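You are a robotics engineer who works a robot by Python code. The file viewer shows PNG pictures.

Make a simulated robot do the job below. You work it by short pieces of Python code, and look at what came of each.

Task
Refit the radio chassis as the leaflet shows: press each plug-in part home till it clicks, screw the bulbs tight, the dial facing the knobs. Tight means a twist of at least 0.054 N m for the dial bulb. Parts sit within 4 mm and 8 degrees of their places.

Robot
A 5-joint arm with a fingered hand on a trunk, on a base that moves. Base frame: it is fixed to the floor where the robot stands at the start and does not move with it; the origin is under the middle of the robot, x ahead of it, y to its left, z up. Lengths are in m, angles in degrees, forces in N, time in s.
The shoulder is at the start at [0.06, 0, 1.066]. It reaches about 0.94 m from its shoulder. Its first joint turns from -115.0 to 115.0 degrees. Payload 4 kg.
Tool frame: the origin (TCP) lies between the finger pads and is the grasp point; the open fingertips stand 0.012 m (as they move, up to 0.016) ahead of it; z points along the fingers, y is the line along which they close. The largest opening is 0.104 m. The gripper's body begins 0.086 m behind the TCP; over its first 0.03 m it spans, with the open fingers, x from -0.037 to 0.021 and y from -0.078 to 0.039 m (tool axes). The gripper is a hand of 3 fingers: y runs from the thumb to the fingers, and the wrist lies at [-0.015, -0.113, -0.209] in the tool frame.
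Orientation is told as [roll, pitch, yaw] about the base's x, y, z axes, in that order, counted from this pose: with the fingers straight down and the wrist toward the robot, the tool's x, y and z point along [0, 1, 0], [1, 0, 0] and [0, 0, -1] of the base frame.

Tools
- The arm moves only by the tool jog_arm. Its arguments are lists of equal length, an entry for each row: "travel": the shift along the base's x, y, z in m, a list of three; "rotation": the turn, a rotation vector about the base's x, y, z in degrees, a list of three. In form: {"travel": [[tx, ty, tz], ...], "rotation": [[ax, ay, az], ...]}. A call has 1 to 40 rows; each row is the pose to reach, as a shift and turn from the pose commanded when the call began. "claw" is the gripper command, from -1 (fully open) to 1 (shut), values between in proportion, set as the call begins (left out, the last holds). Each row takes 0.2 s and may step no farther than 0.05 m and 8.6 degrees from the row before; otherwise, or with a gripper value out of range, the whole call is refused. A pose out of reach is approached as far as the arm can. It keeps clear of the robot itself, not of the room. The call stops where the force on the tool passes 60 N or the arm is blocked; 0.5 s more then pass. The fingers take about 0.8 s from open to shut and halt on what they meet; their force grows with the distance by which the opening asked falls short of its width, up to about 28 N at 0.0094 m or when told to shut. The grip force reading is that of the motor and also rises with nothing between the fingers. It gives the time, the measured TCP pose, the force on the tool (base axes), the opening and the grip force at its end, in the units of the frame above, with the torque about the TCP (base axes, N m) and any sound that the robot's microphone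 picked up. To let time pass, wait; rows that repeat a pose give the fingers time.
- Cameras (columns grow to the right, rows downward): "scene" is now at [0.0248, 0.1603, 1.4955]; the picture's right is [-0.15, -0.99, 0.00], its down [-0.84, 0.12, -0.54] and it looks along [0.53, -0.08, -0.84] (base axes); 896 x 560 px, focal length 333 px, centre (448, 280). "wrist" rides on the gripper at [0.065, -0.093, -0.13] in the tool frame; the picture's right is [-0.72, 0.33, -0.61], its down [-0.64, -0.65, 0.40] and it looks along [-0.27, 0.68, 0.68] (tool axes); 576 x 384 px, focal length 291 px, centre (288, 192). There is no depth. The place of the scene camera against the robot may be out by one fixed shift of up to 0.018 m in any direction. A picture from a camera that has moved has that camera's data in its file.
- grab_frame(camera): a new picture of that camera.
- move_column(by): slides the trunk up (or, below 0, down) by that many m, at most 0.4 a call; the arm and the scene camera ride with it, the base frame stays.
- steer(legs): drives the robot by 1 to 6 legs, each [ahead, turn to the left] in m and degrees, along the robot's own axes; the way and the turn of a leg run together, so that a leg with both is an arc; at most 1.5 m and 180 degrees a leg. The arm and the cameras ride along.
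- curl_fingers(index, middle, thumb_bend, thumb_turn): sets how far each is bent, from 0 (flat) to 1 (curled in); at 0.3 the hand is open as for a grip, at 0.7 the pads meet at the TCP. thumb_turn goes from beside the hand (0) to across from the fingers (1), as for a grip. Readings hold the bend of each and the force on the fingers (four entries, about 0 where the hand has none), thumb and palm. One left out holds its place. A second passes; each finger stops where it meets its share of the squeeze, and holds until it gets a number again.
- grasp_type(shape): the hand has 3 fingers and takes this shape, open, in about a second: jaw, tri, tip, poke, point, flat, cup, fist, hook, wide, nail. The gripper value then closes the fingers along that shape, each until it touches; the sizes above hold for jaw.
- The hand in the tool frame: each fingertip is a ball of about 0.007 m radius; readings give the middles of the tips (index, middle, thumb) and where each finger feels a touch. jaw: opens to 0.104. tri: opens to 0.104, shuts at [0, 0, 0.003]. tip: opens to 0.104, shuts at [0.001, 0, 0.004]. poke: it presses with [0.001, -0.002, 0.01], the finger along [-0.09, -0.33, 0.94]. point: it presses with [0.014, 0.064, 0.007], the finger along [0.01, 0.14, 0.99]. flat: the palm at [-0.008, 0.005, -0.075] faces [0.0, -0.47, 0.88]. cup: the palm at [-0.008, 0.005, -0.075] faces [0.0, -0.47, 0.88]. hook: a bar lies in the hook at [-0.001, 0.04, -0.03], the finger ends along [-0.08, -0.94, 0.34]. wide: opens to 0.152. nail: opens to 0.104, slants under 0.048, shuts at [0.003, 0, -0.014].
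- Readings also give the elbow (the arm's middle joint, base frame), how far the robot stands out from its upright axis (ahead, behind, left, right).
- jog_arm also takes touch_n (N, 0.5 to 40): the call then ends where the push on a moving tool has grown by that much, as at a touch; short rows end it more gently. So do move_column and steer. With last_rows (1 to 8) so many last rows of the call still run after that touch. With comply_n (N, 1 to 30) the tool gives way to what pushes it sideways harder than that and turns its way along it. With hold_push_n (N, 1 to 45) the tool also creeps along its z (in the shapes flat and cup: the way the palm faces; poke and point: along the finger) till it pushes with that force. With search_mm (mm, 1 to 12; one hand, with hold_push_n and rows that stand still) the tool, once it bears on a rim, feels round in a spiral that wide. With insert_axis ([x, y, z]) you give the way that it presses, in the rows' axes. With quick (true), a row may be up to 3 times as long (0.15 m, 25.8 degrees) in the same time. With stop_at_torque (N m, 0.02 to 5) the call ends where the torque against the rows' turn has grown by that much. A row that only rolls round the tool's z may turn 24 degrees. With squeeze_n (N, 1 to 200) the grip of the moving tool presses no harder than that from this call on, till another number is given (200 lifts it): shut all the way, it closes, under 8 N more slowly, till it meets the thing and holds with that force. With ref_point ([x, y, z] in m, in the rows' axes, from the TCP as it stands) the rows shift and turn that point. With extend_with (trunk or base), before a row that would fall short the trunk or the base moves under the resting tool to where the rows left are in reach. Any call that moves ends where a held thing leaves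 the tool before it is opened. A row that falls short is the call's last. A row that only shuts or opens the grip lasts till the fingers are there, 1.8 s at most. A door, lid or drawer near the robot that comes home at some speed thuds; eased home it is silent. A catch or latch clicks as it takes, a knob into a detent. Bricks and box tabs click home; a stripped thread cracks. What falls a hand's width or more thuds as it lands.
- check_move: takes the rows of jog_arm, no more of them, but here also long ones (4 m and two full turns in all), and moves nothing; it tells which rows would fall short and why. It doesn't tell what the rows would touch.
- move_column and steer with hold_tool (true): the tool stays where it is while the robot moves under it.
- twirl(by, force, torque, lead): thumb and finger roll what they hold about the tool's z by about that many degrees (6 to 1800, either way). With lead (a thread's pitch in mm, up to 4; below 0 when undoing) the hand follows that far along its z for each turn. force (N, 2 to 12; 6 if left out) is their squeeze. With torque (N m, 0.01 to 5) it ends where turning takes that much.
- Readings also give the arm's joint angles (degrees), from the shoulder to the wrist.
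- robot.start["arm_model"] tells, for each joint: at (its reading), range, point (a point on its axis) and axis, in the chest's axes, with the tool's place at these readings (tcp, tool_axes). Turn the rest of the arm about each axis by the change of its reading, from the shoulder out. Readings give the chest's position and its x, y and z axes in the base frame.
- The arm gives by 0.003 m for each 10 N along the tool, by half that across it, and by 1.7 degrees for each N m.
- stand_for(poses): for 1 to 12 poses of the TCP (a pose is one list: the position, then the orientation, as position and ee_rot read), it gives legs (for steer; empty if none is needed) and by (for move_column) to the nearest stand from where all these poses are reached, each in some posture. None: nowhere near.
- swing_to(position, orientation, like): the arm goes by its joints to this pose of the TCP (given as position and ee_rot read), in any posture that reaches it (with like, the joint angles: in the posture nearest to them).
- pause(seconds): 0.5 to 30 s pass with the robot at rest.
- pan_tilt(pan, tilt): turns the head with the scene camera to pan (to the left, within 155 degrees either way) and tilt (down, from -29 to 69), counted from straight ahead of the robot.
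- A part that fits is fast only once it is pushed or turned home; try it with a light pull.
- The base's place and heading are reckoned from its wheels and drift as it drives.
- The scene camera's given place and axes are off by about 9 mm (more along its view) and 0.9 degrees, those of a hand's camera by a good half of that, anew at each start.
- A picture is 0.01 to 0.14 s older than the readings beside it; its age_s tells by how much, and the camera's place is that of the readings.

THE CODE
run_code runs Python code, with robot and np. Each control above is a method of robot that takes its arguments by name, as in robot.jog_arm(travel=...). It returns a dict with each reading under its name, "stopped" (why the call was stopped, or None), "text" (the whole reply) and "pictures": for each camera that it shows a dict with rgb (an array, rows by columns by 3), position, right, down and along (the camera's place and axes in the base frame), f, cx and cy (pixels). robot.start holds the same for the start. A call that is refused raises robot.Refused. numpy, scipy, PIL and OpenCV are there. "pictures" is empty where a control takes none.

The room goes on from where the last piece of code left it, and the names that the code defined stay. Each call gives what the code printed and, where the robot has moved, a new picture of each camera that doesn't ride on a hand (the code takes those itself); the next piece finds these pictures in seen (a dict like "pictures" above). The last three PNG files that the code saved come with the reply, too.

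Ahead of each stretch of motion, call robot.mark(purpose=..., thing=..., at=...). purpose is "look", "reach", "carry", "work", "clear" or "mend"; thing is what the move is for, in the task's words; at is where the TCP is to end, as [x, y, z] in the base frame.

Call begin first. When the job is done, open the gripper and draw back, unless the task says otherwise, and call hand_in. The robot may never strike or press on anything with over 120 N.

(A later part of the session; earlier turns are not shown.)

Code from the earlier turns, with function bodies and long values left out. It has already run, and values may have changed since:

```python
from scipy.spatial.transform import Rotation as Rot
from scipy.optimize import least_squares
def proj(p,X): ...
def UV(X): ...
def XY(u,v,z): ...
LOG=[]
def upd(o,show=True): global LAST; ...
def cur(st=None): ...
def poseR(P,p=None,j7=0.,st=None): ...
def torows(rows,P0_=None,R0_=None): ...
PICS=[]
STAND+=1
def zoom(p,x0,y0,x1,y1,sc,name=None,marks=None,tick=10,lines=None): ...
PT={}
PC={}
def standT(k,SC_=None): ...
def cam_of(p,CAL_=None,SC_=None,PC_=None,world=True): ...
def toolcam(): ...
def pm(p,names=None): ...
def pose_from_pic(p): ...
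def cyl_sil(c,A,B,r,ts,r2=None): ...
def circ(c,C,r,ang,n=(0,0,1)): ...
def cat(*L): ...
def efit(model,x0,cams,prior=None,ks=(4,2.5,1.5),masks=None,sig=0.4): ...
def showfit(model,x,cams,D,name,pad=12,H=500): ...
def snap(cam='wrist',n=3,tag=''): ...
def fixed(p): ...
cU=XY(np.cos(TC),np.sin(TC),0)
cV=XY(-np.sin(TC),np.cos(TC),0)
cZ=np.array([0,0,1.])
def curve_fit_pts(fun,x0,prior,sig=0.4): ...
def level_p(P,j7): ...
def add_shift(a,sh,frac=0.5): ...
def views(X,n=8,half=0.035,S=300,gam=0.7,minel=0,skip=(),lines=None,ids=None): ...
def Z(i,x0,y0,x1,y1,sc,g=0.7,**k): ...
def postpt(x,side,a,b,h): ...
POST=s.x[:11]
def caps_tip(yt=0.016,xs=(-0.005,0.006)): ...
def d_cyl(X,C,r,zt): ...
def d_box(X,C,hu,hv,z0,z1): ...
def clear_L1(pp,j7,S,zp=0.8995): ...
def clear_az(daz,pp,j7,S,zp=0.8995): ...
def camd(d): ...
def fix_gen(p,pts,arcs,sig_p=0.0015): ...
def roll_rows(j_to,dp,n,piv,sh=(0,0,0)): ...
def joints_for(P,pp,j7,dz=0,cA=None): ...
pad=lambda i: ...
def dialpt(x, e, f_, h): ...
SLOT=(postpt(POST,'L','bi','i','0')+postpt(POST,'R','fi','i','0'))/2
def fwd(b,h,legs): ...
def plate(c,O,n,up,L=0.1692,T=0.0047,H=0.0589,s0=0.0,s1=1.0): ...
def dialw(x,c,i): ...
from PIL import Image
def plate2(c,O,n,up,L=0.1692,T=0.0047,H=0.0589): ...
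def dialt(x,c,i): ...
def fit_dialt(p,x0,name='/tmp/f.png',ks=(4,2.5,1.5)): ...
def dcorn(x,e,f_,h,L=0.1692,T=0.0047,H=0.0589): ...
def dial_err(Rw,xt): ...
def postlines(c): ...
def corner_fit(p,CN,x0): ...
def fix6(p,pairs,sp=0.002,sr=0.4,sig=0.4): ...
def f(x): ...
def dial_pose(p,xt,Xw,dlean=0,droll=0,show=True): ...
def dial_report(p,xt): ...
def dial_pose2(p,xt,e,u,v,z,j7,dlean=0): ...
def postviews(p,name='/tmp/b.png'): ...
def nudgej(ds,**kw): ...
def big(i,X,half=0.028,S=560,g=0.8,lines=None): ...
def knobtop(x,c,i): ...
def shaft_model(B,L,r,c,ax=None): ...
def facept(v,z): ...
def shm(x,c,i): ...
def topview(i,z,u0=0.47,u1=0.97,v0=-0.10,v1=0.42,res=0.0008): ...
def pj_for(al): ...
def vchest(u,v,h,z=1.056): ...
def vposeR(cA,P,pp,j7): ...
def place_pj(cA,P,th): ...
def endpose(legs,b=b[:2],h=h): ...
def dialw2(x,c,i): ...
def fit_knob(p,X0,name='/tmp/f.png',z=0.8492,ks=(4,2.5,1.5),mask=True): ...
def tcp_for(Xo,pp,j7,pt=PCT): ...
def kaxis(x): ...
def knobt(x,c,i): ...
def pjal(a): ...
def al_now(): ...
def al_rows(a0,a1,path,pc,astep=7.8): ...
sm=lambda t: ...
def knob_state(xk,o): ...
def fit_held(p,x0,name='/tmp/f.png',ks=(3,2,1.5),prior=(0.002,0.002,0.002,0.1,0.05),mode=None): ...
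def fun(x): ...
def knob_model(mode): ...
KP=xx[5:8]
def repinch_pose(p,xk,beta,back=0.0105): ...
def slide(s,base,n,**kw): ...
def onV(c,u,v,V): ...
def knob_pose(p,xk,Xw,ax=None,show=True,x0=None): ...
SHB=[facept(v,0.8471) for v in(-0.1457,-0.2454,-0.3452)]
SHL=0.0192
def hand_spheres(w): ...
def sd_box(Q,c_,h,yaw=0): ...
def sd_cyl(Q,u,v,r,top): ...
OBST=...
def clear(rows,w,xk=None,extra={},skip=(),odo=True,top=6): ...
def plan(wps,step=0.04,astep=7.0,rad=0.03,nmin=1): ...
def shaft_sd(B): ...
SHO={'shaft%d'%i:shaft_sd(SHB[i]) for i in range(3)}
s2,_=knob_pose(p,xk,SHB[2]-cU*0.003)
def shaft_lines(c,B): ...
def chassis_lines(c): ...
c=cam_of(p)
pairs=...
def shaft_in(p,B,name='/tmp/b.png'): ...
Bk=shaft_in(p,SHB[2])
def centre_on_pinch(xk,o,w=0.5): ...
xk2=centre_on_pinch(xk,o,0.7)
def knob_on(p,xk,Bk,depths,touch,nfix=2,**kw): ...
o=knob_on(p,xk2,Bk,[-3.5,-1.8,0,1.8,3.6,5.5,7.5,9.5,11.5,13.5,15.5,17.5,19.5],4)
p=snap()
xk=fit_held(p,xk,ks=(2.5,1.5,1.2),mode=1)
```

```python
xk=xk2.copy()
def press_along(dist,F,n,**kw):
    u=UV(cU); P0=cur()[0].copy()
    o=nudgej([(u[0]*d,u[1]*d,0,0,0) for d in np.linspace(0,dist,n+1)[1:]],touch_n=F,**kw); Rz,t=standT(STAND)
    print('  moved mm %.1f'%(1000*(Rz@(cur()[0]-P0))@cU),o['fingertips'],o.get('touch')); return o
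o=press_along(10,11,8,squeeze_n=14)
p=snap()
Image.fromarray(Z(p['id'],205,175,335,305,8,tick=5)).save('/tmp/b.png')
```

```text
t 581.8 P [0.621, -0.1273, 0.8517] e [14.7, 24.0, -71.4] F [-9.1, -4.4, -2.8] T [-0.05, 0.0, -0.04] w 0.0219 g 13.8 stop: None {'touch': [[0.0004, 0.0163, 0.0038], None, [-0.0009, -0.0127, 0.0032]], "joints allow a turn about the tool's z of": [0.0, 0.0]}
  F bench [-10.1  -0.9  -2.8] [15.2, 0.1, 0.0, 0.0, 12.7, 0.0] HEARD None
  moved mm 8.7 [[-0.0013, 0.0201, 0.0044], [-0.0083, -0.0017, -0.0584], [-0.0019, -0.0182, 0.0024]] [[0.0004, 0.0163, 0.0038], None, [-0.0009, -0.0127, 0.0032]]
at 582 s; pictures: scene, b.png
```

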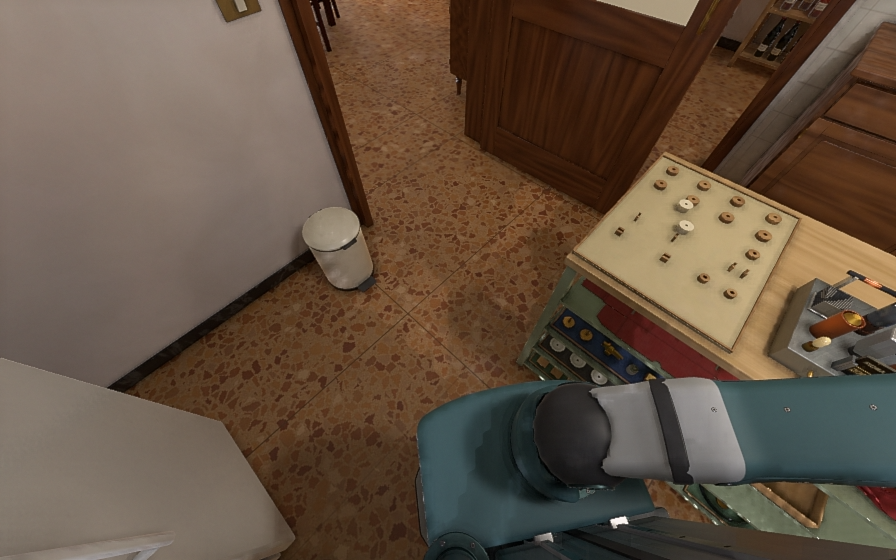

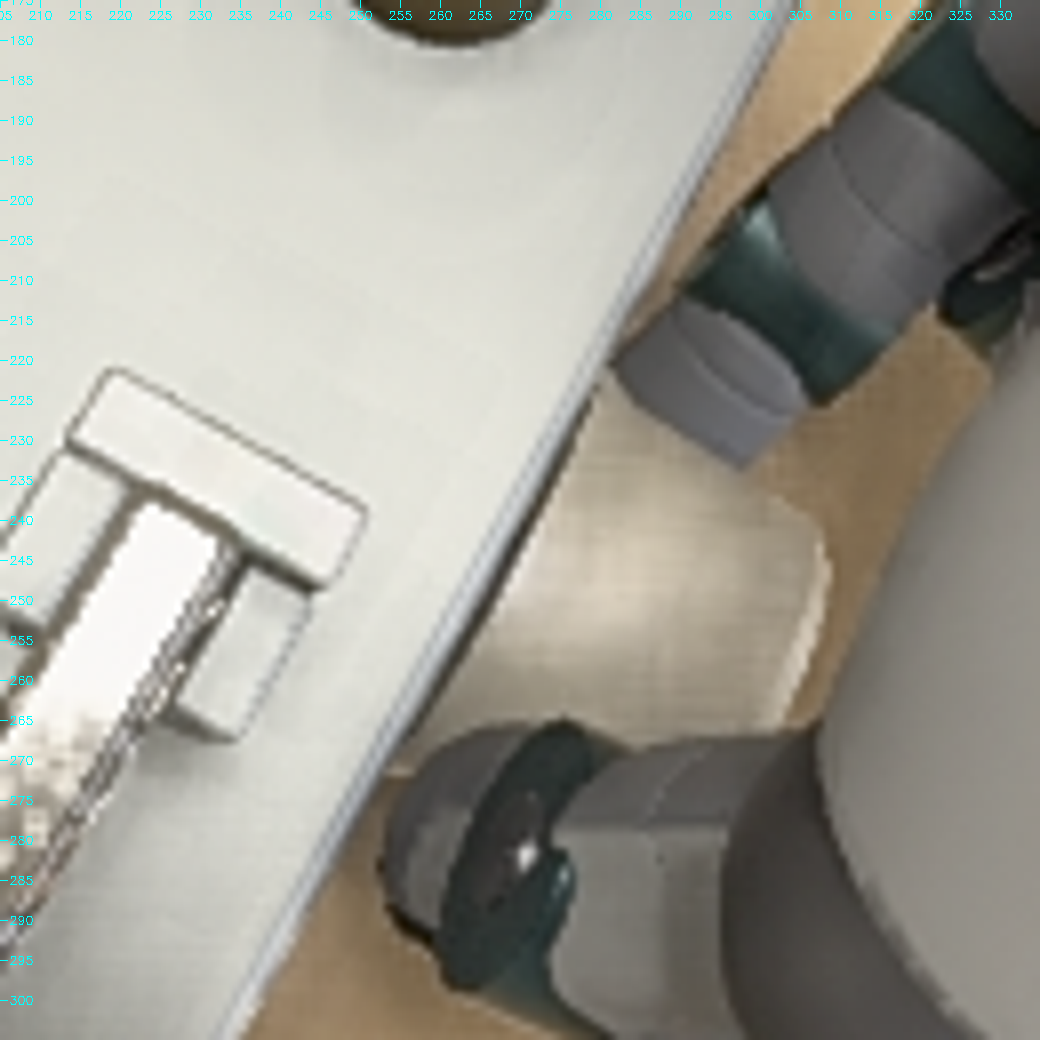

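```python
u=UV(cU); P0=cur()[0].copy()
o=nudgej([(u[0]*d,u[1]*d,-min(1.5,d*0.4),0,0) for d in np.linspace(0,9,8)[1:]],touch_n=10,squeeze_n=18); print(o['fingertips'],o.get('touch'))
p=snap()
Image.fromarray(Z(p['id'],205,175,335,305,8,tick=5)).save('/tmp/b.png')
```

```text
t 583.5 P [0.6282, -0.1264, 0.8518] e [14.5, 24.1, -71.0] F [-10.5, -6.5, 1.4] T [-0.03, 0.08, 0.01] w 0.0214 g 17.7 stop: None {'touch': [[-0.0001, 0.0157, 0.0046], None, [-0.0011, -0.0128, 0.0028]], "joints allow a turn about the tool's z of": [0.0, 0.0]}
  F bench [-12.1  -2.4   1.4] [18.8, 0.0, 0.0, 0.1, 16.9, 0.0] HEARD None
[[-0.0013, 0.0201, 0.0044], [-0.0083, -0.0017, -0.0584], [-0.0007, -0.0168, 0.0031]] [[-0.0001, 0.0157, 0.0046], None, [-0.0011, -0.0128, 0.0028]]
at 584 s; pictures: scene, b.png
```

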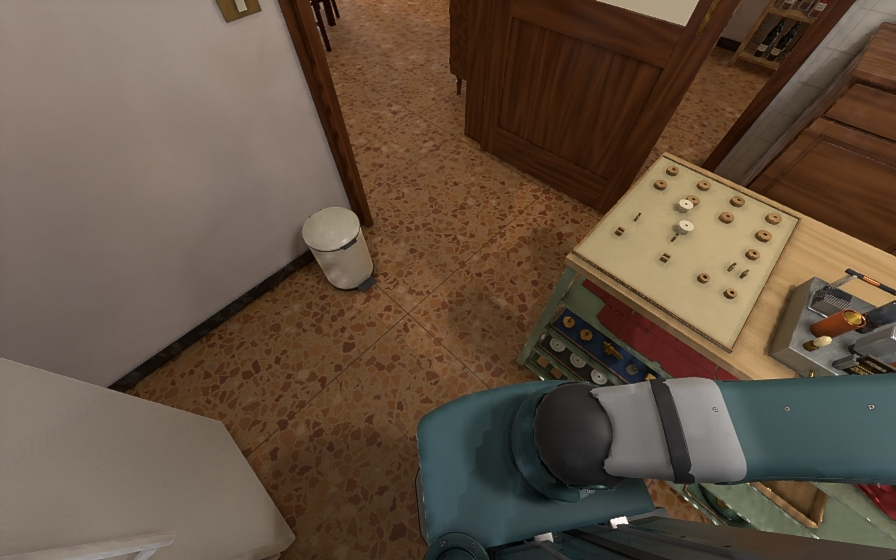

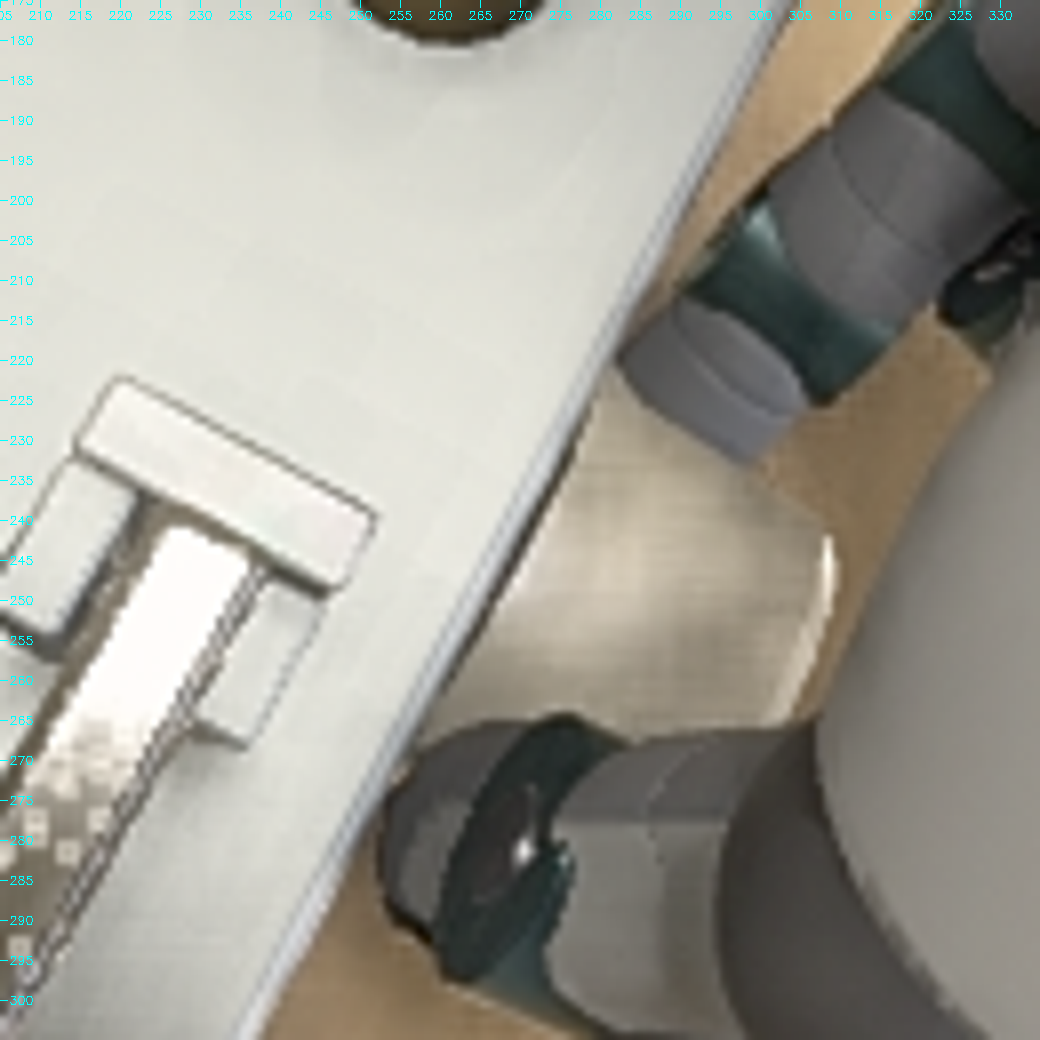

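```python
print(len(PICS),[ (l['time_s'],l['robot x, y, heading']) for l in LOG[-5:]])
ids=[q['id'] for q in PICS[-4:]]; print(ids)
ims=[]
for i in ids:
    q=PICS[i]; c=cam_of(q); ims.append(zoom(q,0,0,576,384,1.2,tick=0,lines=chassis_lines(c)+[(proj(c,np.array([XY(0.4745,-0.30,0.8205),XY(0.471,-0.52,0.8205)])),(255,0,255))]))
Image.fromarray(np.vstack([np.hstack(ims[:2]),np.hstack(ims[2:])])).save('/tmp/a.png')
q=snap('scene'); c=cam_of(q)
zoom(q,700,240,896,400,6,'/tmp/b.png',marks=pm(q,['cFL','cBL','L1','T1','D1','pLn','pRn']),tick=10,lines=chassis_lines(c))
```

```text
176 [(572.4, [0.0051, 0.1386, 72.1]), (576.3, [0.0051, 0.1386, 72.1]), (579.8, [0.0051, 0.1386, 72.1]), (581.8, [0.0051, 0.1386, 72.0]), (583.5, [0.0051, 0.1386, 72.0])]
[172, 173, 174, 175]
at 584 s; pictures: a.png, b.png
```

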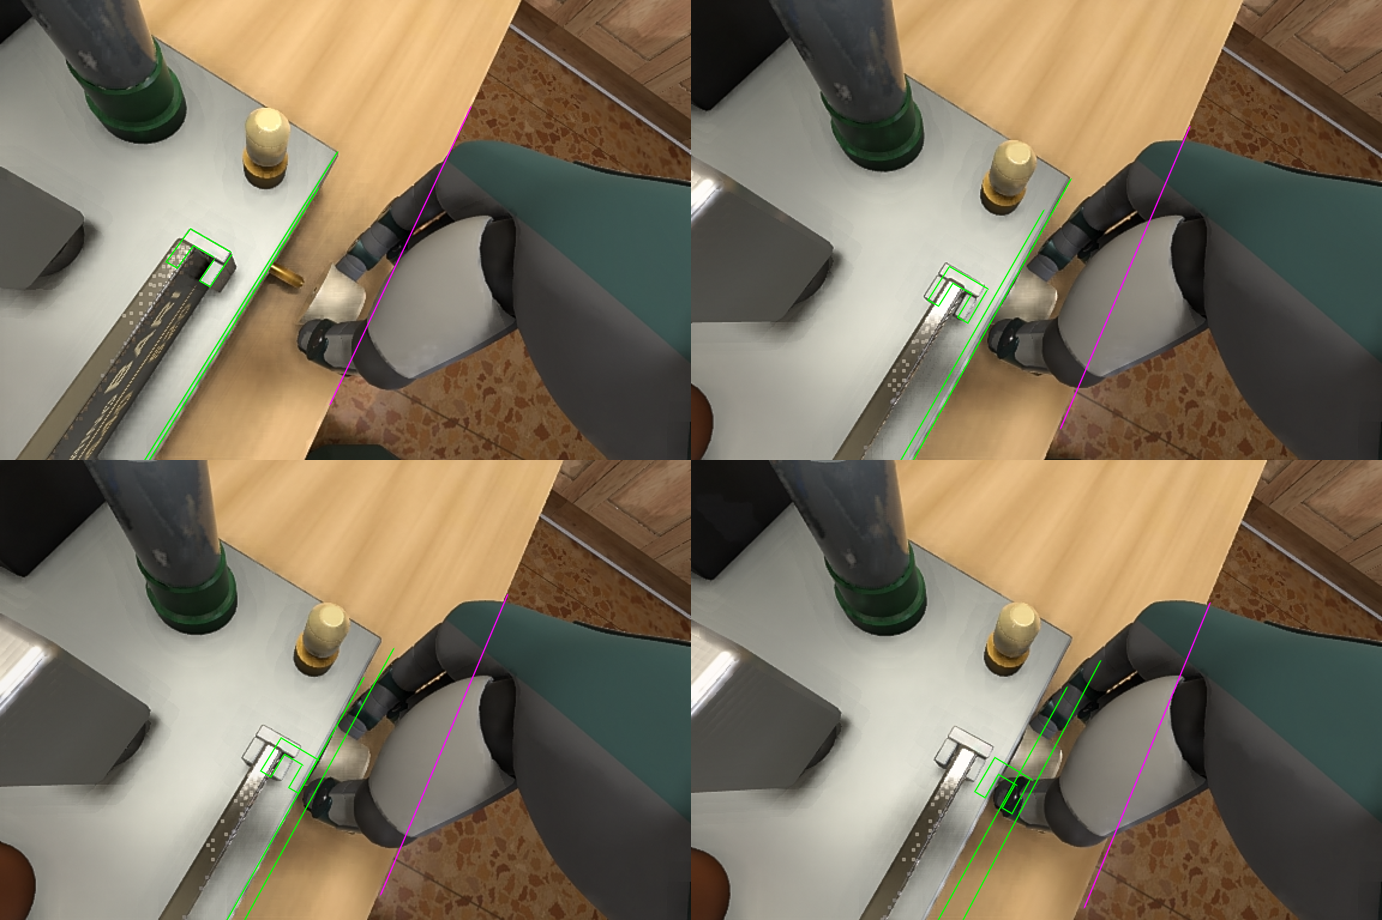

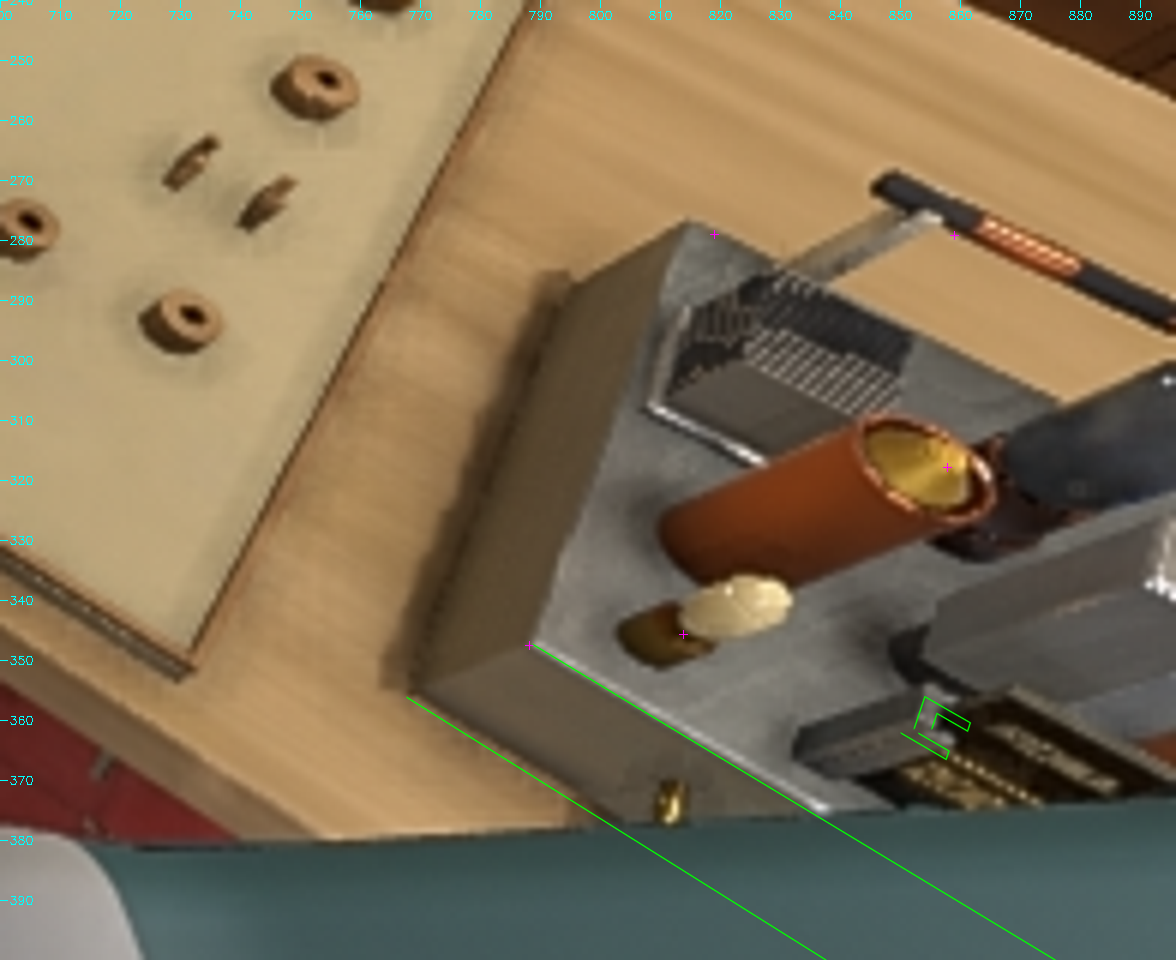

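```python
for j,l in enumerate(LOG):
    if l.get('heard'):
        print(j,l['time_s'],l['heard'],'F',l['force'],'z',l['position'][2],'| before: F',LOG[j-1]['force'],'z',LOG[j-1]['position'][2],(l.get('stopped') or '')[:22])
print(LOG[-1]['text'][:1500])
q=PICS[173]
pairs=[(postpt(POST,'R','bo','o','B'),(212.0,218.7)),(postpt(POST,'R','fo','o','B'),(245.2,238.0)),(postpt(POST,'R','fo','e','F'),(227.3,267.8)),(postpt(POST,'R','fi','e','F'),(218.8,262.8))]
Image.fromarray(Z(173,240,130,340,290,6.5,tick=5)).save('/tmp/a.png')
```

```text
36 69.0 snap F [-2.7, 1.5, -1.0] z 0.9149 | before: F [0.0, -0.2, -0.7] z 0.928 stopped in row 10: the
55 100.0 snap F [0.2, 0.2, 4.9] z 0.8835 | before: F [-0.3, 0.4, -0.4] z 0.8934 stopped in row 13: the
66 126.7 snap F [1.5, 0.3, -1.3] z 0.9279 | before: F [0.3, -0.3, -0.3] z 0.9459 stopped in row 11: the
76 147.2 snap F [0.4, 1.0, 0.7] z 0.9336 | before: F [-0.3, -0.2, 2.5] z 0.9417 stopped in row 3: it s
84 166.3 snap F [0.0, -0.3, 11.8] z 0.9381 | before: F [0.4, 0.5, 0.5] z 0.9443 
93 183.7 snap F [-1.8, 1.9, 14.4] z 0.9407 | before: F [0.1, 0.9, 0.9] z 0.949 
102 201.1 snap F [0.4, 4.1, 12.5] z 0.9261 | before: F [1.0, 0.0, 1.2] z 0.9324 
111 219.0 snap F [0.4, -0.4, 3.5] z 0.9264 | before: F [-0.1, 0.6, 0.6] z 0.9325 stopped in row 9: the 
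138 278.5 snap F [0.4, -0.2, 0.5] z 0.9434 | before: F [0.4, 0.0, -1.6] z 0.9634 stopped in row 11: the
148 296.8 snap F [-0.3, -0.2, 2.1] z 0.9456 | before: F [-0.1, 0.3, -0.2] z 0.9612 stopped in row 11: the
159 318.9 snap F [-1.2, -1.3, 3.5] z 0.9337 | before: F [-1.1, 0.3, 0.5] z 0.941 stopped in row 9: the 
time_s: 583.5
position: [0.6282, -0.1264, 0.8518]
ee_rot: [14.5, 24.1, -71.0]
force: [-10.5, -6.5, 1.4]
wrist_torque: [-0.03, 0.08, 0.01]
width: 0.0214
grip_force: 17.7
shape: tip
bend: [0.59, 1.0, 0.62, 1.0]
finger forces: [18.8, 0.0, 0.0, 0.1, 16.9, 0.0]
fingertips: [[-0.0013, 0.0201, 0.0044], [-0.0083, -0.0017, -0.0584], [-0.0007, -0.0168, 0.0031]]
touch: [[-0.0001, 0.0157, 0.0046], -, [-0.0011, -0.0128, 0.0028]]
joint angles: [102.9, 54.6, 0.0, 65.3, 0.0, 42.1, 47.6]
elbow: [0.2785, 0.0421, 1.2255]
joints allow a turn about the tool's z of: [0.0, 0.0]
trunk travel left (down, up): [-0.57, 0.42]
robot x, y, heading: [0.0051, 0.1386, 72.0]
stands out: [0.286, 0.286, 0.326, 0.718]
chest position: [0.0022, 0.1375, 1.0568]
chest axes: [[0.3083, 0.9513, 0.0009], [-0.9513, 0.3083, -0.0005], [-0.0007, -0.0007, 1.0]]
head pan, tilt: [-8.5, 57.7]
at 584 s; pictures: a.png
```

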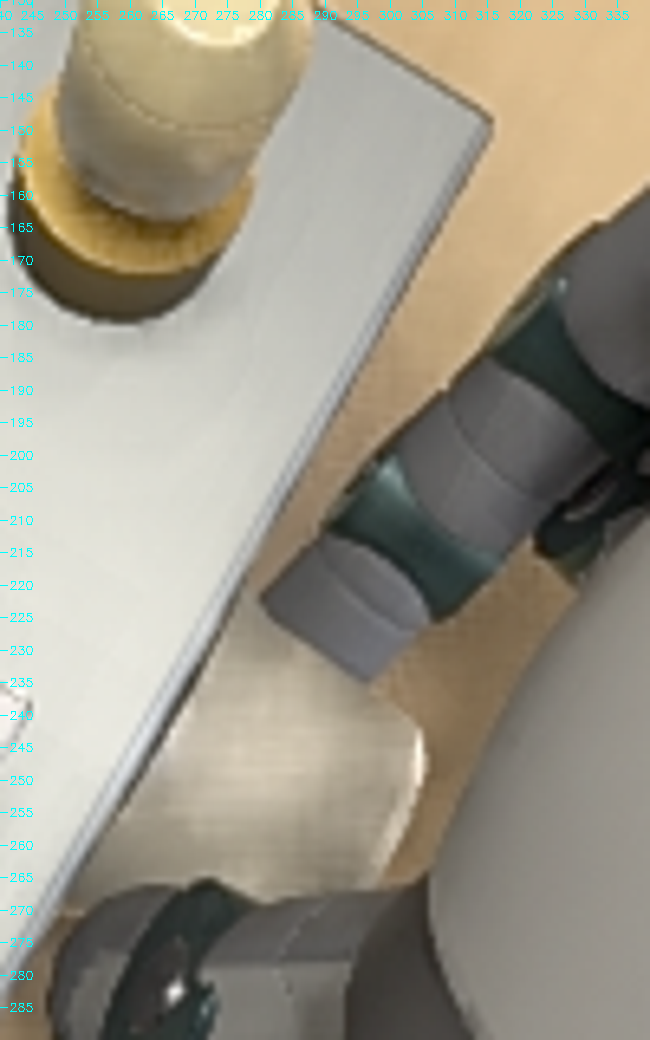

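```python
fix6(q,[(X,np.array(u)) for X,u in pairs]+[(facept(UV(PT['cFR'])[1],0.8702),np.array([315.8,148.5]))],sp=0.002,sr=0.25,sig=0.5)
c=cam_of(q); print(UV(c['position']))
def fun(x):
    C=SHB[2]-cU*x[0]; k=cU
    return [(circ(c,C,0.0171,np.arange(-90,90,0.5),k)[0],[(271.3,234.5),(266.3,243.0),(261.5,250.7)])]
curve_fit_pts(fun,[0.002],[0.005])
def fun(x):
    C=SHB[2]-cU*x[0]; k=cU
    return [(circ(c,C-k*KP[2],KP[0]-0.0003,np.arange(-90,90,0.5),k)[0],[(305.5,247),(304,254),(301.5,260),(298.5,265)])]
curve_fit_pts(fun,[0.002],[0.005])
print(proj(c,facept(-0.345,0.8702)),proj(c,facept(-0.35,0.8702)))
Image.fromarray(Z(173,240,210,320,290,12,tick=5,lines=chassis_lines(c)+[(circ(c,SHB[2]-cU*0.002,0.0171,np.arange(-90,90,2),cU)[0],(255,0,255)),(circ(c,SHB[2]-cU*(0.002+KP[2]),KP[0]-0.0003,np.arange(-90,90,2),cU)[0],(255,0,255))])).save('/tmp/a.png')
Image.fromarray(np.hstack([Z(110,305,115,340,148,16,g=1,tick=0),Z(117,305,45,338,78,16,g=1,tick=0)])).save('/tmp/b.png')
```

```text
fix6 mm [-1.6  0.7 -1.2] deg [-0.32 -0.05  0.32] res [ 0.1  0.7 -0.3  0.7  0.1 -0.5  0.1 -0.4 -0.1 -0.7]
[ 0.5528 -0.3208  1.0158]
  fit [0.0028] sd [0.0001] res px [ 0.3 -0.  -0.3]
  fit [0.003] sd [0.0001] res px [-0.4  0.2  0.3 -0.1]
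[264.1955 238.0266] [269.0912 229.4511]
at 584 s; pictures: a.png, b.png
```

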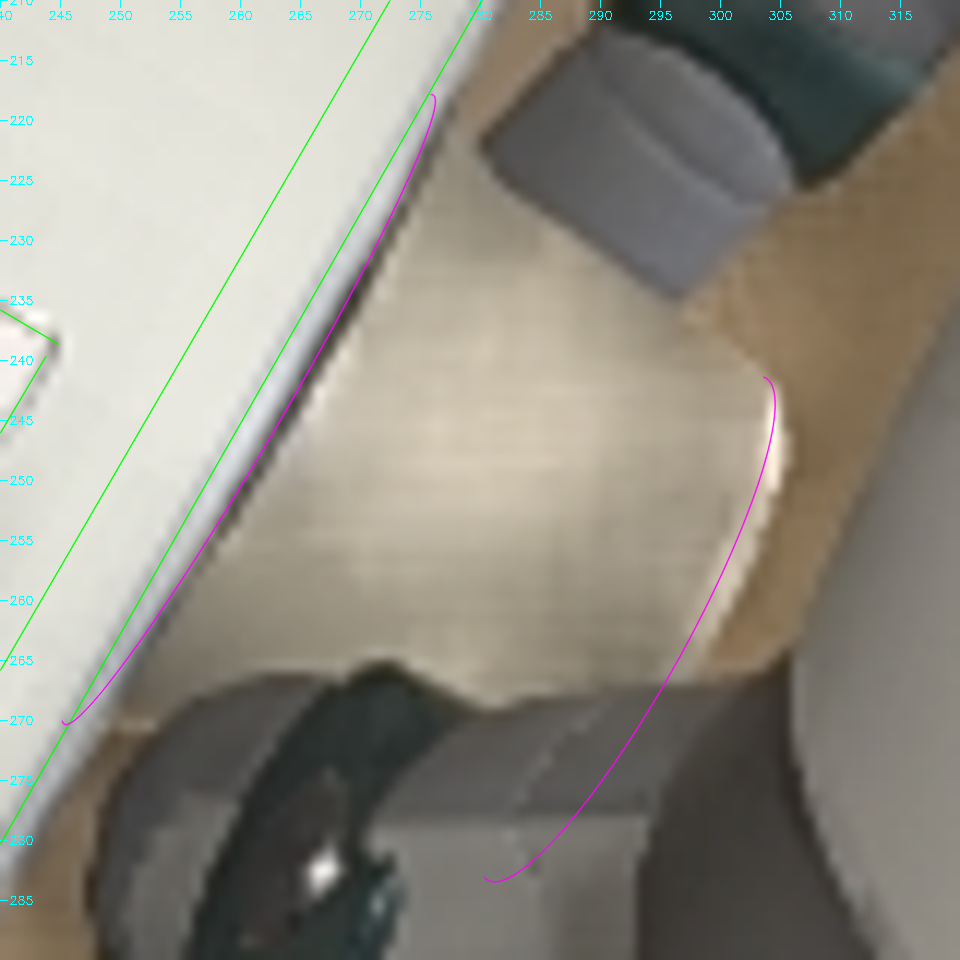

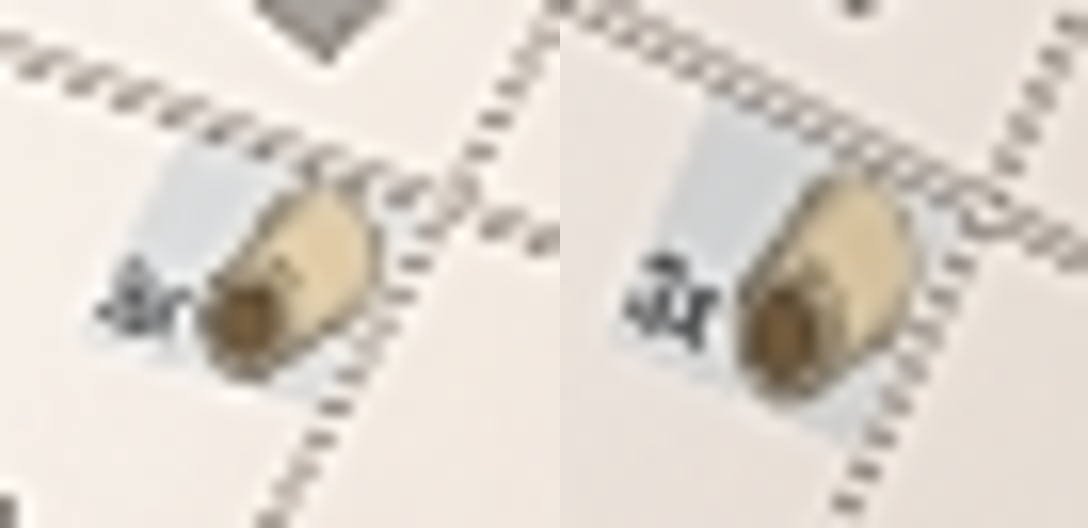

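```python
u=UV(cU); P0=cur()[0].copy()
o=nudgej([(-u[0]*d,-u[1]*d-0.12*min(d,5),0,0,0) for d in (2,4,6,7.5,9,10,10,10)],squeeze_n=12); print(o['fingertips'],o.get('mean force'),UV(cur()[0]-P0)*1000)
p=snap()
Image.fromarray(Z(p['id'],195,130,335,300,6,tick=5)).save('/tmp/b.png')
```

```text
t 585.2 P [0.6236, -0.1258, 0.8499] e [14.8, 23.6, -71.2] F [2.9, -3.3, 1.3] T [0.04, -0.05, 0.03] w 0.024 g 12.1 stop: None {'mean force': [3.62, -3.41, 0.52], 'touch': [[0.0004, 0.0161, 0.0043], None, [0.0038, -0.0119, 0.0027]], "joints allow a turn about the tool's z of": [0.0, 0.0]}
  F bench [ 1.6 -4.1  1.3] [12.4, 0.0, 0.1, 0.0, 10.0, 0.0] HEARD None
[[0.0002, 0.0204, 0.004], [-0.0091, -0.0015, -0.0577], [0.0028, -0.0174, 0.003]] [3.62, -3.41, 0.52] [-5.1063  0.6767  0.1289]
at 585 s; pictures: scene, b.png
```

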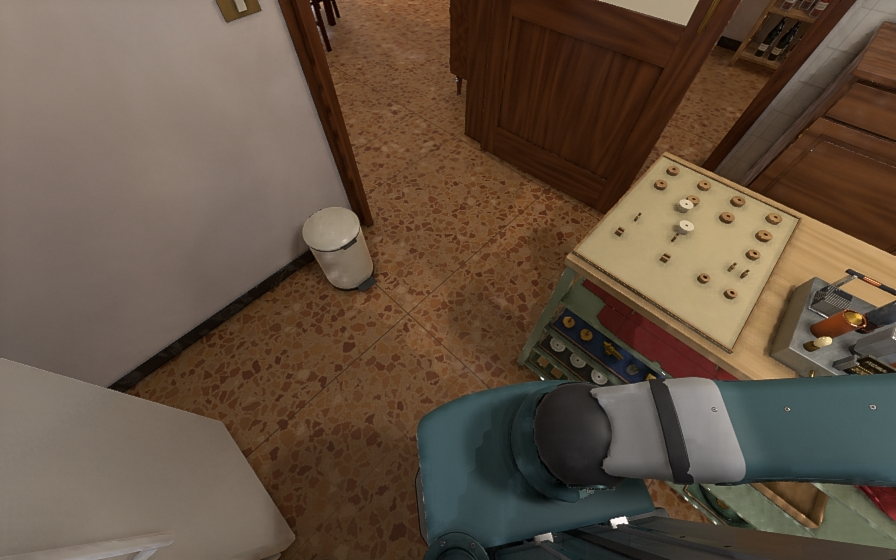

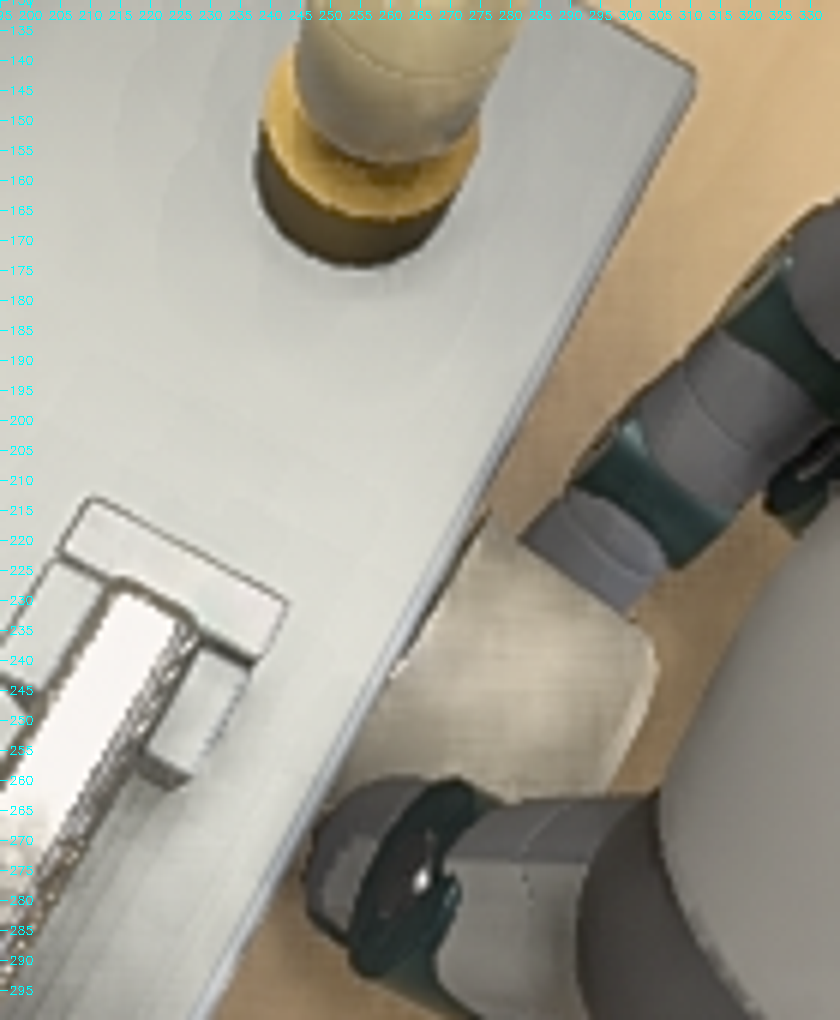

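```python
P0=cur()[0].copy()
o=nudgej([(0,-1.2,0.2,0,0),(-0.7,-2.3,0.3,0,0),(-1.8,-2.6,0.3,0,0),(-2.5,-2.6,0.3,0,0),(-2.5,-2.6,0.3,0,0),(-2.5,-2.6,0.3,0,0)]); print(o['fingertips'],UV(np.array(o.get('mean force'))),UV(cur()[0]-P0)*1000)
p=snap()
Image.fromarray(Z(p['id'],195,130,335,300,6,tick=5)).save('/tmp/b.png')
```

```text
t 586.5 P [0.6203, -0.1295, 0.8494] e [14.6, 23.7, -71.4] F [-0.5, -0.1, 0.1] T [-0.01, 0.03, 0.06] w 0.0252 g 12.1 stop: None {'mean force': [-0.03, 0.26, -0.7], 'touch': [[0.001, 0.0154, 0.0024], None, [0.002, -0.0139, 0.0027]], "joints allow a turn about the tool's z of": [0.0, 0.0]}
  F bench [-0.5  0.1  0.1] [11.0, 0.0, 0.1, 0.0, 10.7, 0.0] HEARD None
[[0.0009, 0.0187, 0.0039], [-0.0091, -0.0015, -0.0577], [0.0017, -0.019, 0.003]] [ 0.0634  0.2539 -0.7   ] [-3.6125 -2.997   0.7027]
at 587 s; pictures: scene, b.png
```

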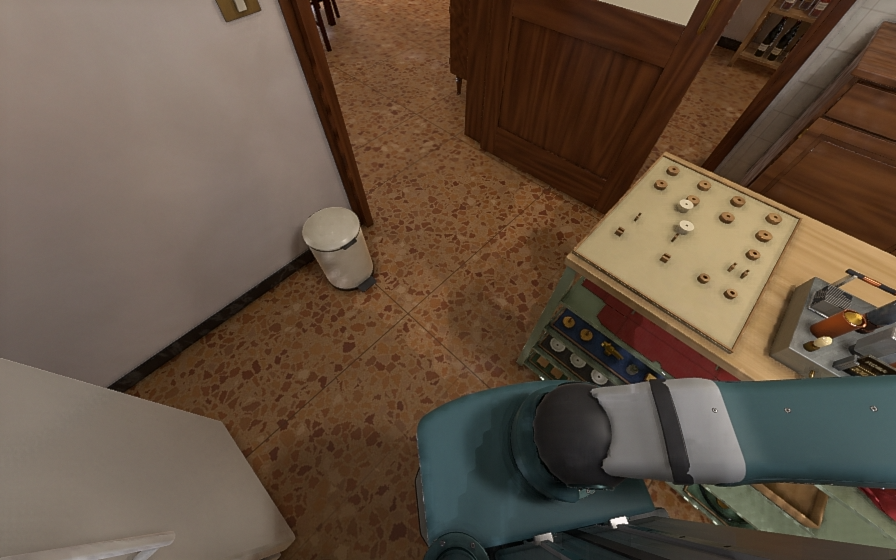

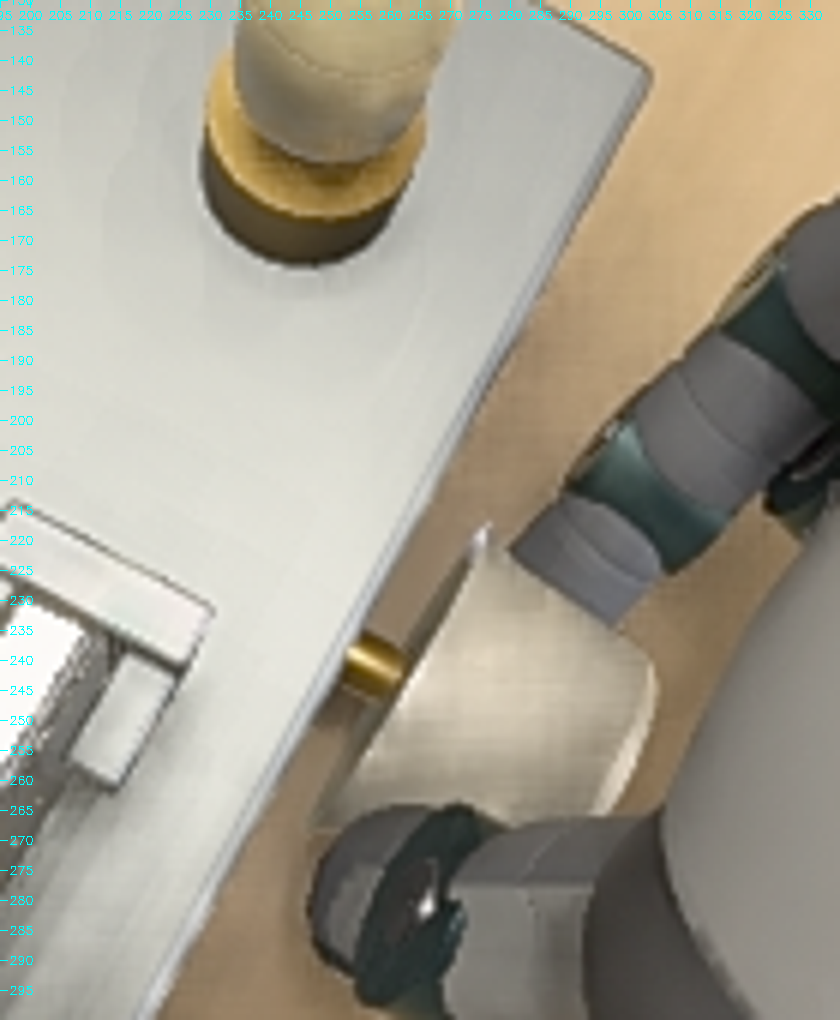

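```python
Image.fromarray(Z(p['id'],100,100,330,384,3.5,tick=10)).save('/tmp/a.png')
Image.fromarray(np.hstack([Z(p['id'],185,205,245,275,9,tick=5),Z(p['id'],265,115,325,185,9,tick=5)])).save('/tmp/b.png')
q=snap('scene'); zoom(q,760,260,896,390,7,'/tmp/c.png',tick=10)
```

```text
at 587 s; pictures: a.png, b.png, c.png
```

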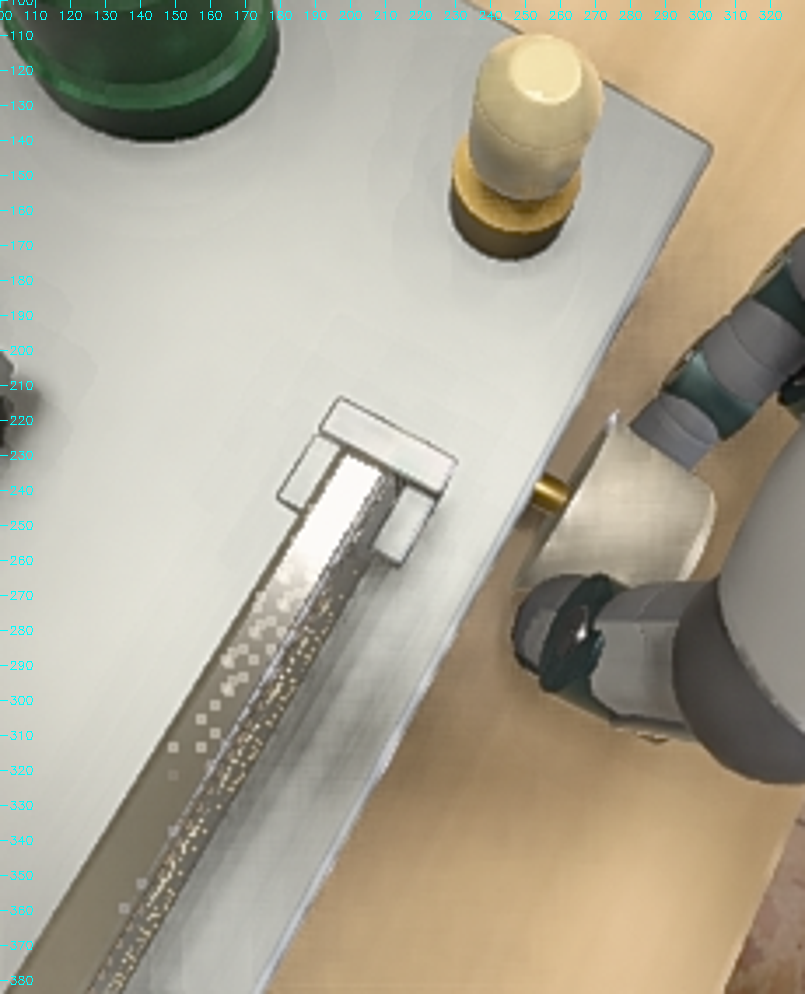

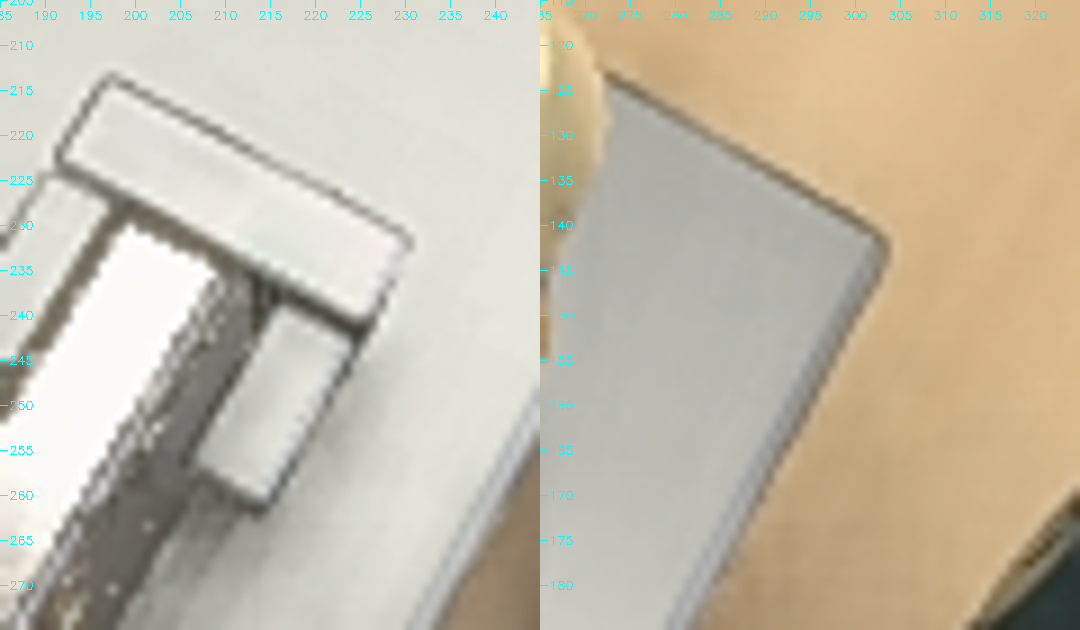

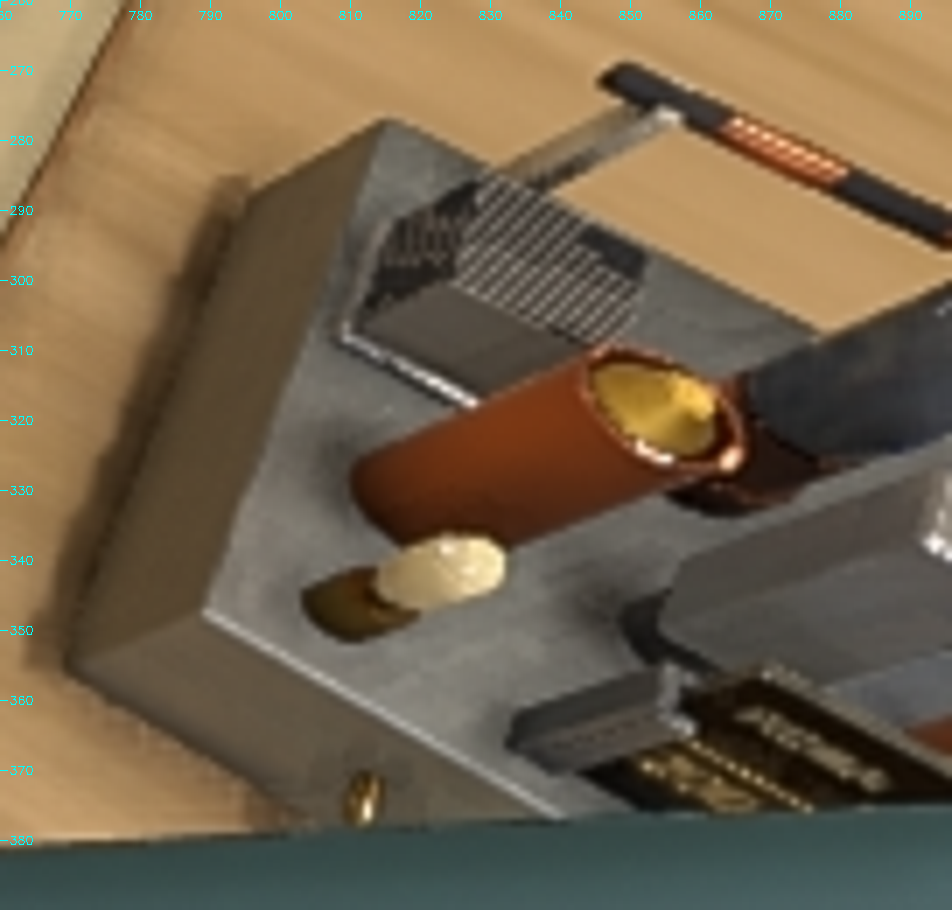

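```python
ORIG=dict(SHB=[b.copy() for b in SHB],POST=np.array(POST).copy(),SLOT=SLOT.copy(),cU=cU.copy(),cV=cV.copy(),PT={k:v.copy() for k,v in PT.items()},OBST=dict(OBST))
CC=XY(0.6413,-0.2484,0)
def chT(x,X): return Rot.from_euler('z',x[2]).apply(np.asarray(X)-CC)+CC+XY(x[0],x[1],0)
def opost(*a):
    global cU,cV
    sv=(cU,cV); cU,cV=ORIG['cU'],ORIG['cV']; X=postpt(ORIG['POST'],*a); cU,cV=sv; return X
def oface(v,z):
    A=ORIG['PT']['cFL']; B=ORIG['PT']['cFR']; t=(v-UV(A)[1])/(UV(B)[1]-UV(A)[1]); X=A+(B-A)*t; X[2]=z; return X
vR=UV(ORIG['PT']['cFR'])[1]
def edge_px(p,pts):
    return pts
PC[p['id']]=PC[172].copy(); c=cam_of(p); cs=cam_of(q)
prs=[(opost('R','bo','o','B'),(196.8,212.7)),(opost('R','fo','o','B'),(231.2,231.5)),(opost('R','fo','e','F'),(214.0,262.3)),(opost('R','fi','e','F'),(205.5,257.0)),(oface(vR,0.8702),(303.7,141.3))]
def f(x):
    r=[(proj(c,chT(x,X))-u)/0.6 for X,u in prs]
    L=proj(c,np.array([chT(x,oface(v,0.8702)) for v in(-0.26,-0.40)])); t=(L[1]-L[0])/np.linalg.norm(L[1]-L[0]); n=np.array([-t[1],t[0]])
    r.append([(np.array(u)-L[0])@n/0.6 for u in[(174.0,383),(208.8,320),(244.5,257)]])
    r+=[(proj(cs,chT(x,ORIG['PT'][k]))-u)/1.0 for k,u in(('cFL',(788.7,347.3)),('cBL',(815,276.7)))]
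    return np.concatenate(r)
s=least_squares(f,[0.005,0.004,0.04],x_scale=[.001,.001,.01]); print(s.x*[1000,1000,57.3],s.fun.round(1))
def set_chassis(x):
    global SHB,POST,SLOT,cU,cV,CH,SHO
    CH=np.array(x); R=Rot.from_euler('z',x[2]); cU=R.apply(ORIG['cU']); cV=R.apply(ORIG['cV']); SHB=[chT(x,b) for b in ORIG['SHB']]; SLOT=chT(x,ORIG['SLOT']); POST=ORIG['POST'].copy()
    POST[0:2]=UV(chT(x,XY(*ORIG['POST'][0:2],0)))[:2]; POST[2:4]=UV(chT(x,XY(*ORIG['POST'][2:4],0)))[:2]
    for k in 'BLK BLU BR G L1 L2 RED W1 W2 Y1 Y2 cBL cFL cFR pLf pLn pRf pRn fLf fLn fRf fRn D1 D2 T1'.split(): PT[k]=chT(x,ORIG['PT'][k])
    a=-x[2]; M=np.array([[np.cos(a),-np.sin(a),0],[np.sin(a),np.cos(a),0],[0,0,1]]); c0=UV(CC); sh=np.array([x[0],x[1],0])
    for k in('chassis','dial','posts','L1','L2','row'): OBST[k]=lambda Q,g=ORIG['OBST'][k],M=M,sh=sh:g((Q-c0-sh)@M.T+c0)
    SHO={'shaft%d'%i:shaft_sd(SHB[i]) for i in range(3)}
set_chassis(s.x)
fix6(p,[(chT(CH,X),np.array(u)) for X,u in prs],sp=0.0015,sr=0.25,sig=0.5)
xk=fit_held(p,xk2,ks=(2.5,1.5,1.2),mode=0); xk2=centre_on_pinch(xk,o,0.7); s,base=knob_pose(p,xk2,SHB[2]-cU*0.003)
```

```text
[7.6333 0.2902 2.6407] [ 1.3  2.8  0.5  1.6  1.8 -0.7  1.3  0.5 -0.6 -1.1  0.5  2.1  5.   2.5  2.   1.5  1. ]
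  fix6 mm [-1.4  0.3 -0.6] deg [-0.36 -0.05  0.43] res [ 0.1  0.9 -0.2  0.5  0.3 -0.7 -0.  -0.1 -0.1 -0.8]
  efit n 40 rms px 0.29 x [ 0.0118 -0.0007  0.0051  1.866   0.022 ] sd mm [0.42 0.64 0.79 9.63 6.28]
  mouth mm [11.8 -0.7  5.1] theta,phi [106.9   1.3]
  depth to pinch mm 1.7
  to go (along, left, up) mm [5.3 0.6 1.7] axis yaw,elev [-2.3 -2.6] p,j7 [71.7 47.1] -> [66.5 45. ] (array([103.4,  51. ,  73.4,  32.1,  45. ]), np.float64(0.0)) y tilt -19.1
at 587 s; pictures: f.png
```

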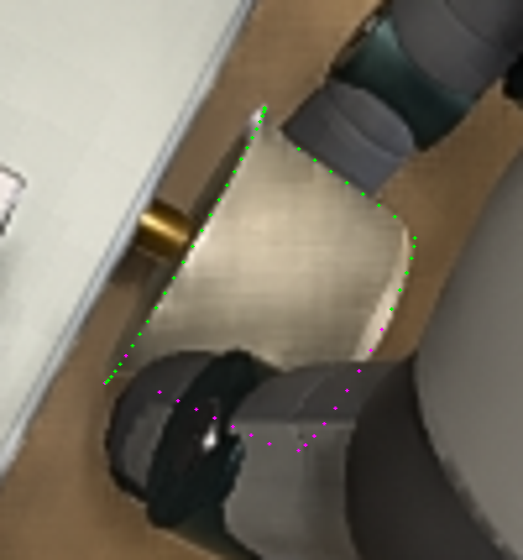

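```python
u=UV(cU); P0=cur()[0].copy()
o=nudgej([(-u[0]*d,-u[1]*d,0,-1.5*d/14,-1.2*d/14) for d in (3,7,11,14)],squeeze_n=10)
p=snap(); xk=fit_held(p,xk2,ks=(2.5,1.5,1.2),mode=1); knob_state(xk,o)
Image.fromarray(Z(p['id'],150,115,330,290,6,tick=5,lines=chassis_lines(cam_of(p))+shaft_lines(cam_of(p),SHB[2]))).save('/tmp/a.png')
```

```text
t 587.7 P [0.6063, -0.1331, 0.8499] e [15.2, 22.6, -71.4] F [-0.2, -0.1, -0.3] T [-0.04, 0.0, 0.02] w 0.0241 g 9.8 stop: None {'touch': [[0.0008, 0.0142, 0.0038], None, [0.001, -0.014, 0.0039]], "joints allow a turn about the tool's z of": [0.0, 0.0]}
  F bench [-0.2 -0.  -0.3] [9.3, 0.0, 0.0, 0.0, 9.0, 0.1] HEARD None
  efit n 43 rms px 0.21 x [ 0.0116 -0.0011  0.0054  1.8312 -0.0333] sd mm [0.25 0.48 0.6  3.68 3.84]
  mouth mm [11.6 -1.1  5.4] theta,phi [104.9  -1.9]
  pinch [ 1.2 -0.5  3.5] behind mouth 10.6 off axis [-0.2  0.3  0.8] knob tilt from up 89.0 alpha 14.1 F [-0.2 -0.1 -0.3] [9.3, 0.0, 0.0, 0.0, 9.0, 0.1]
at 588 s; pictures: scene, f.png, a.png
```

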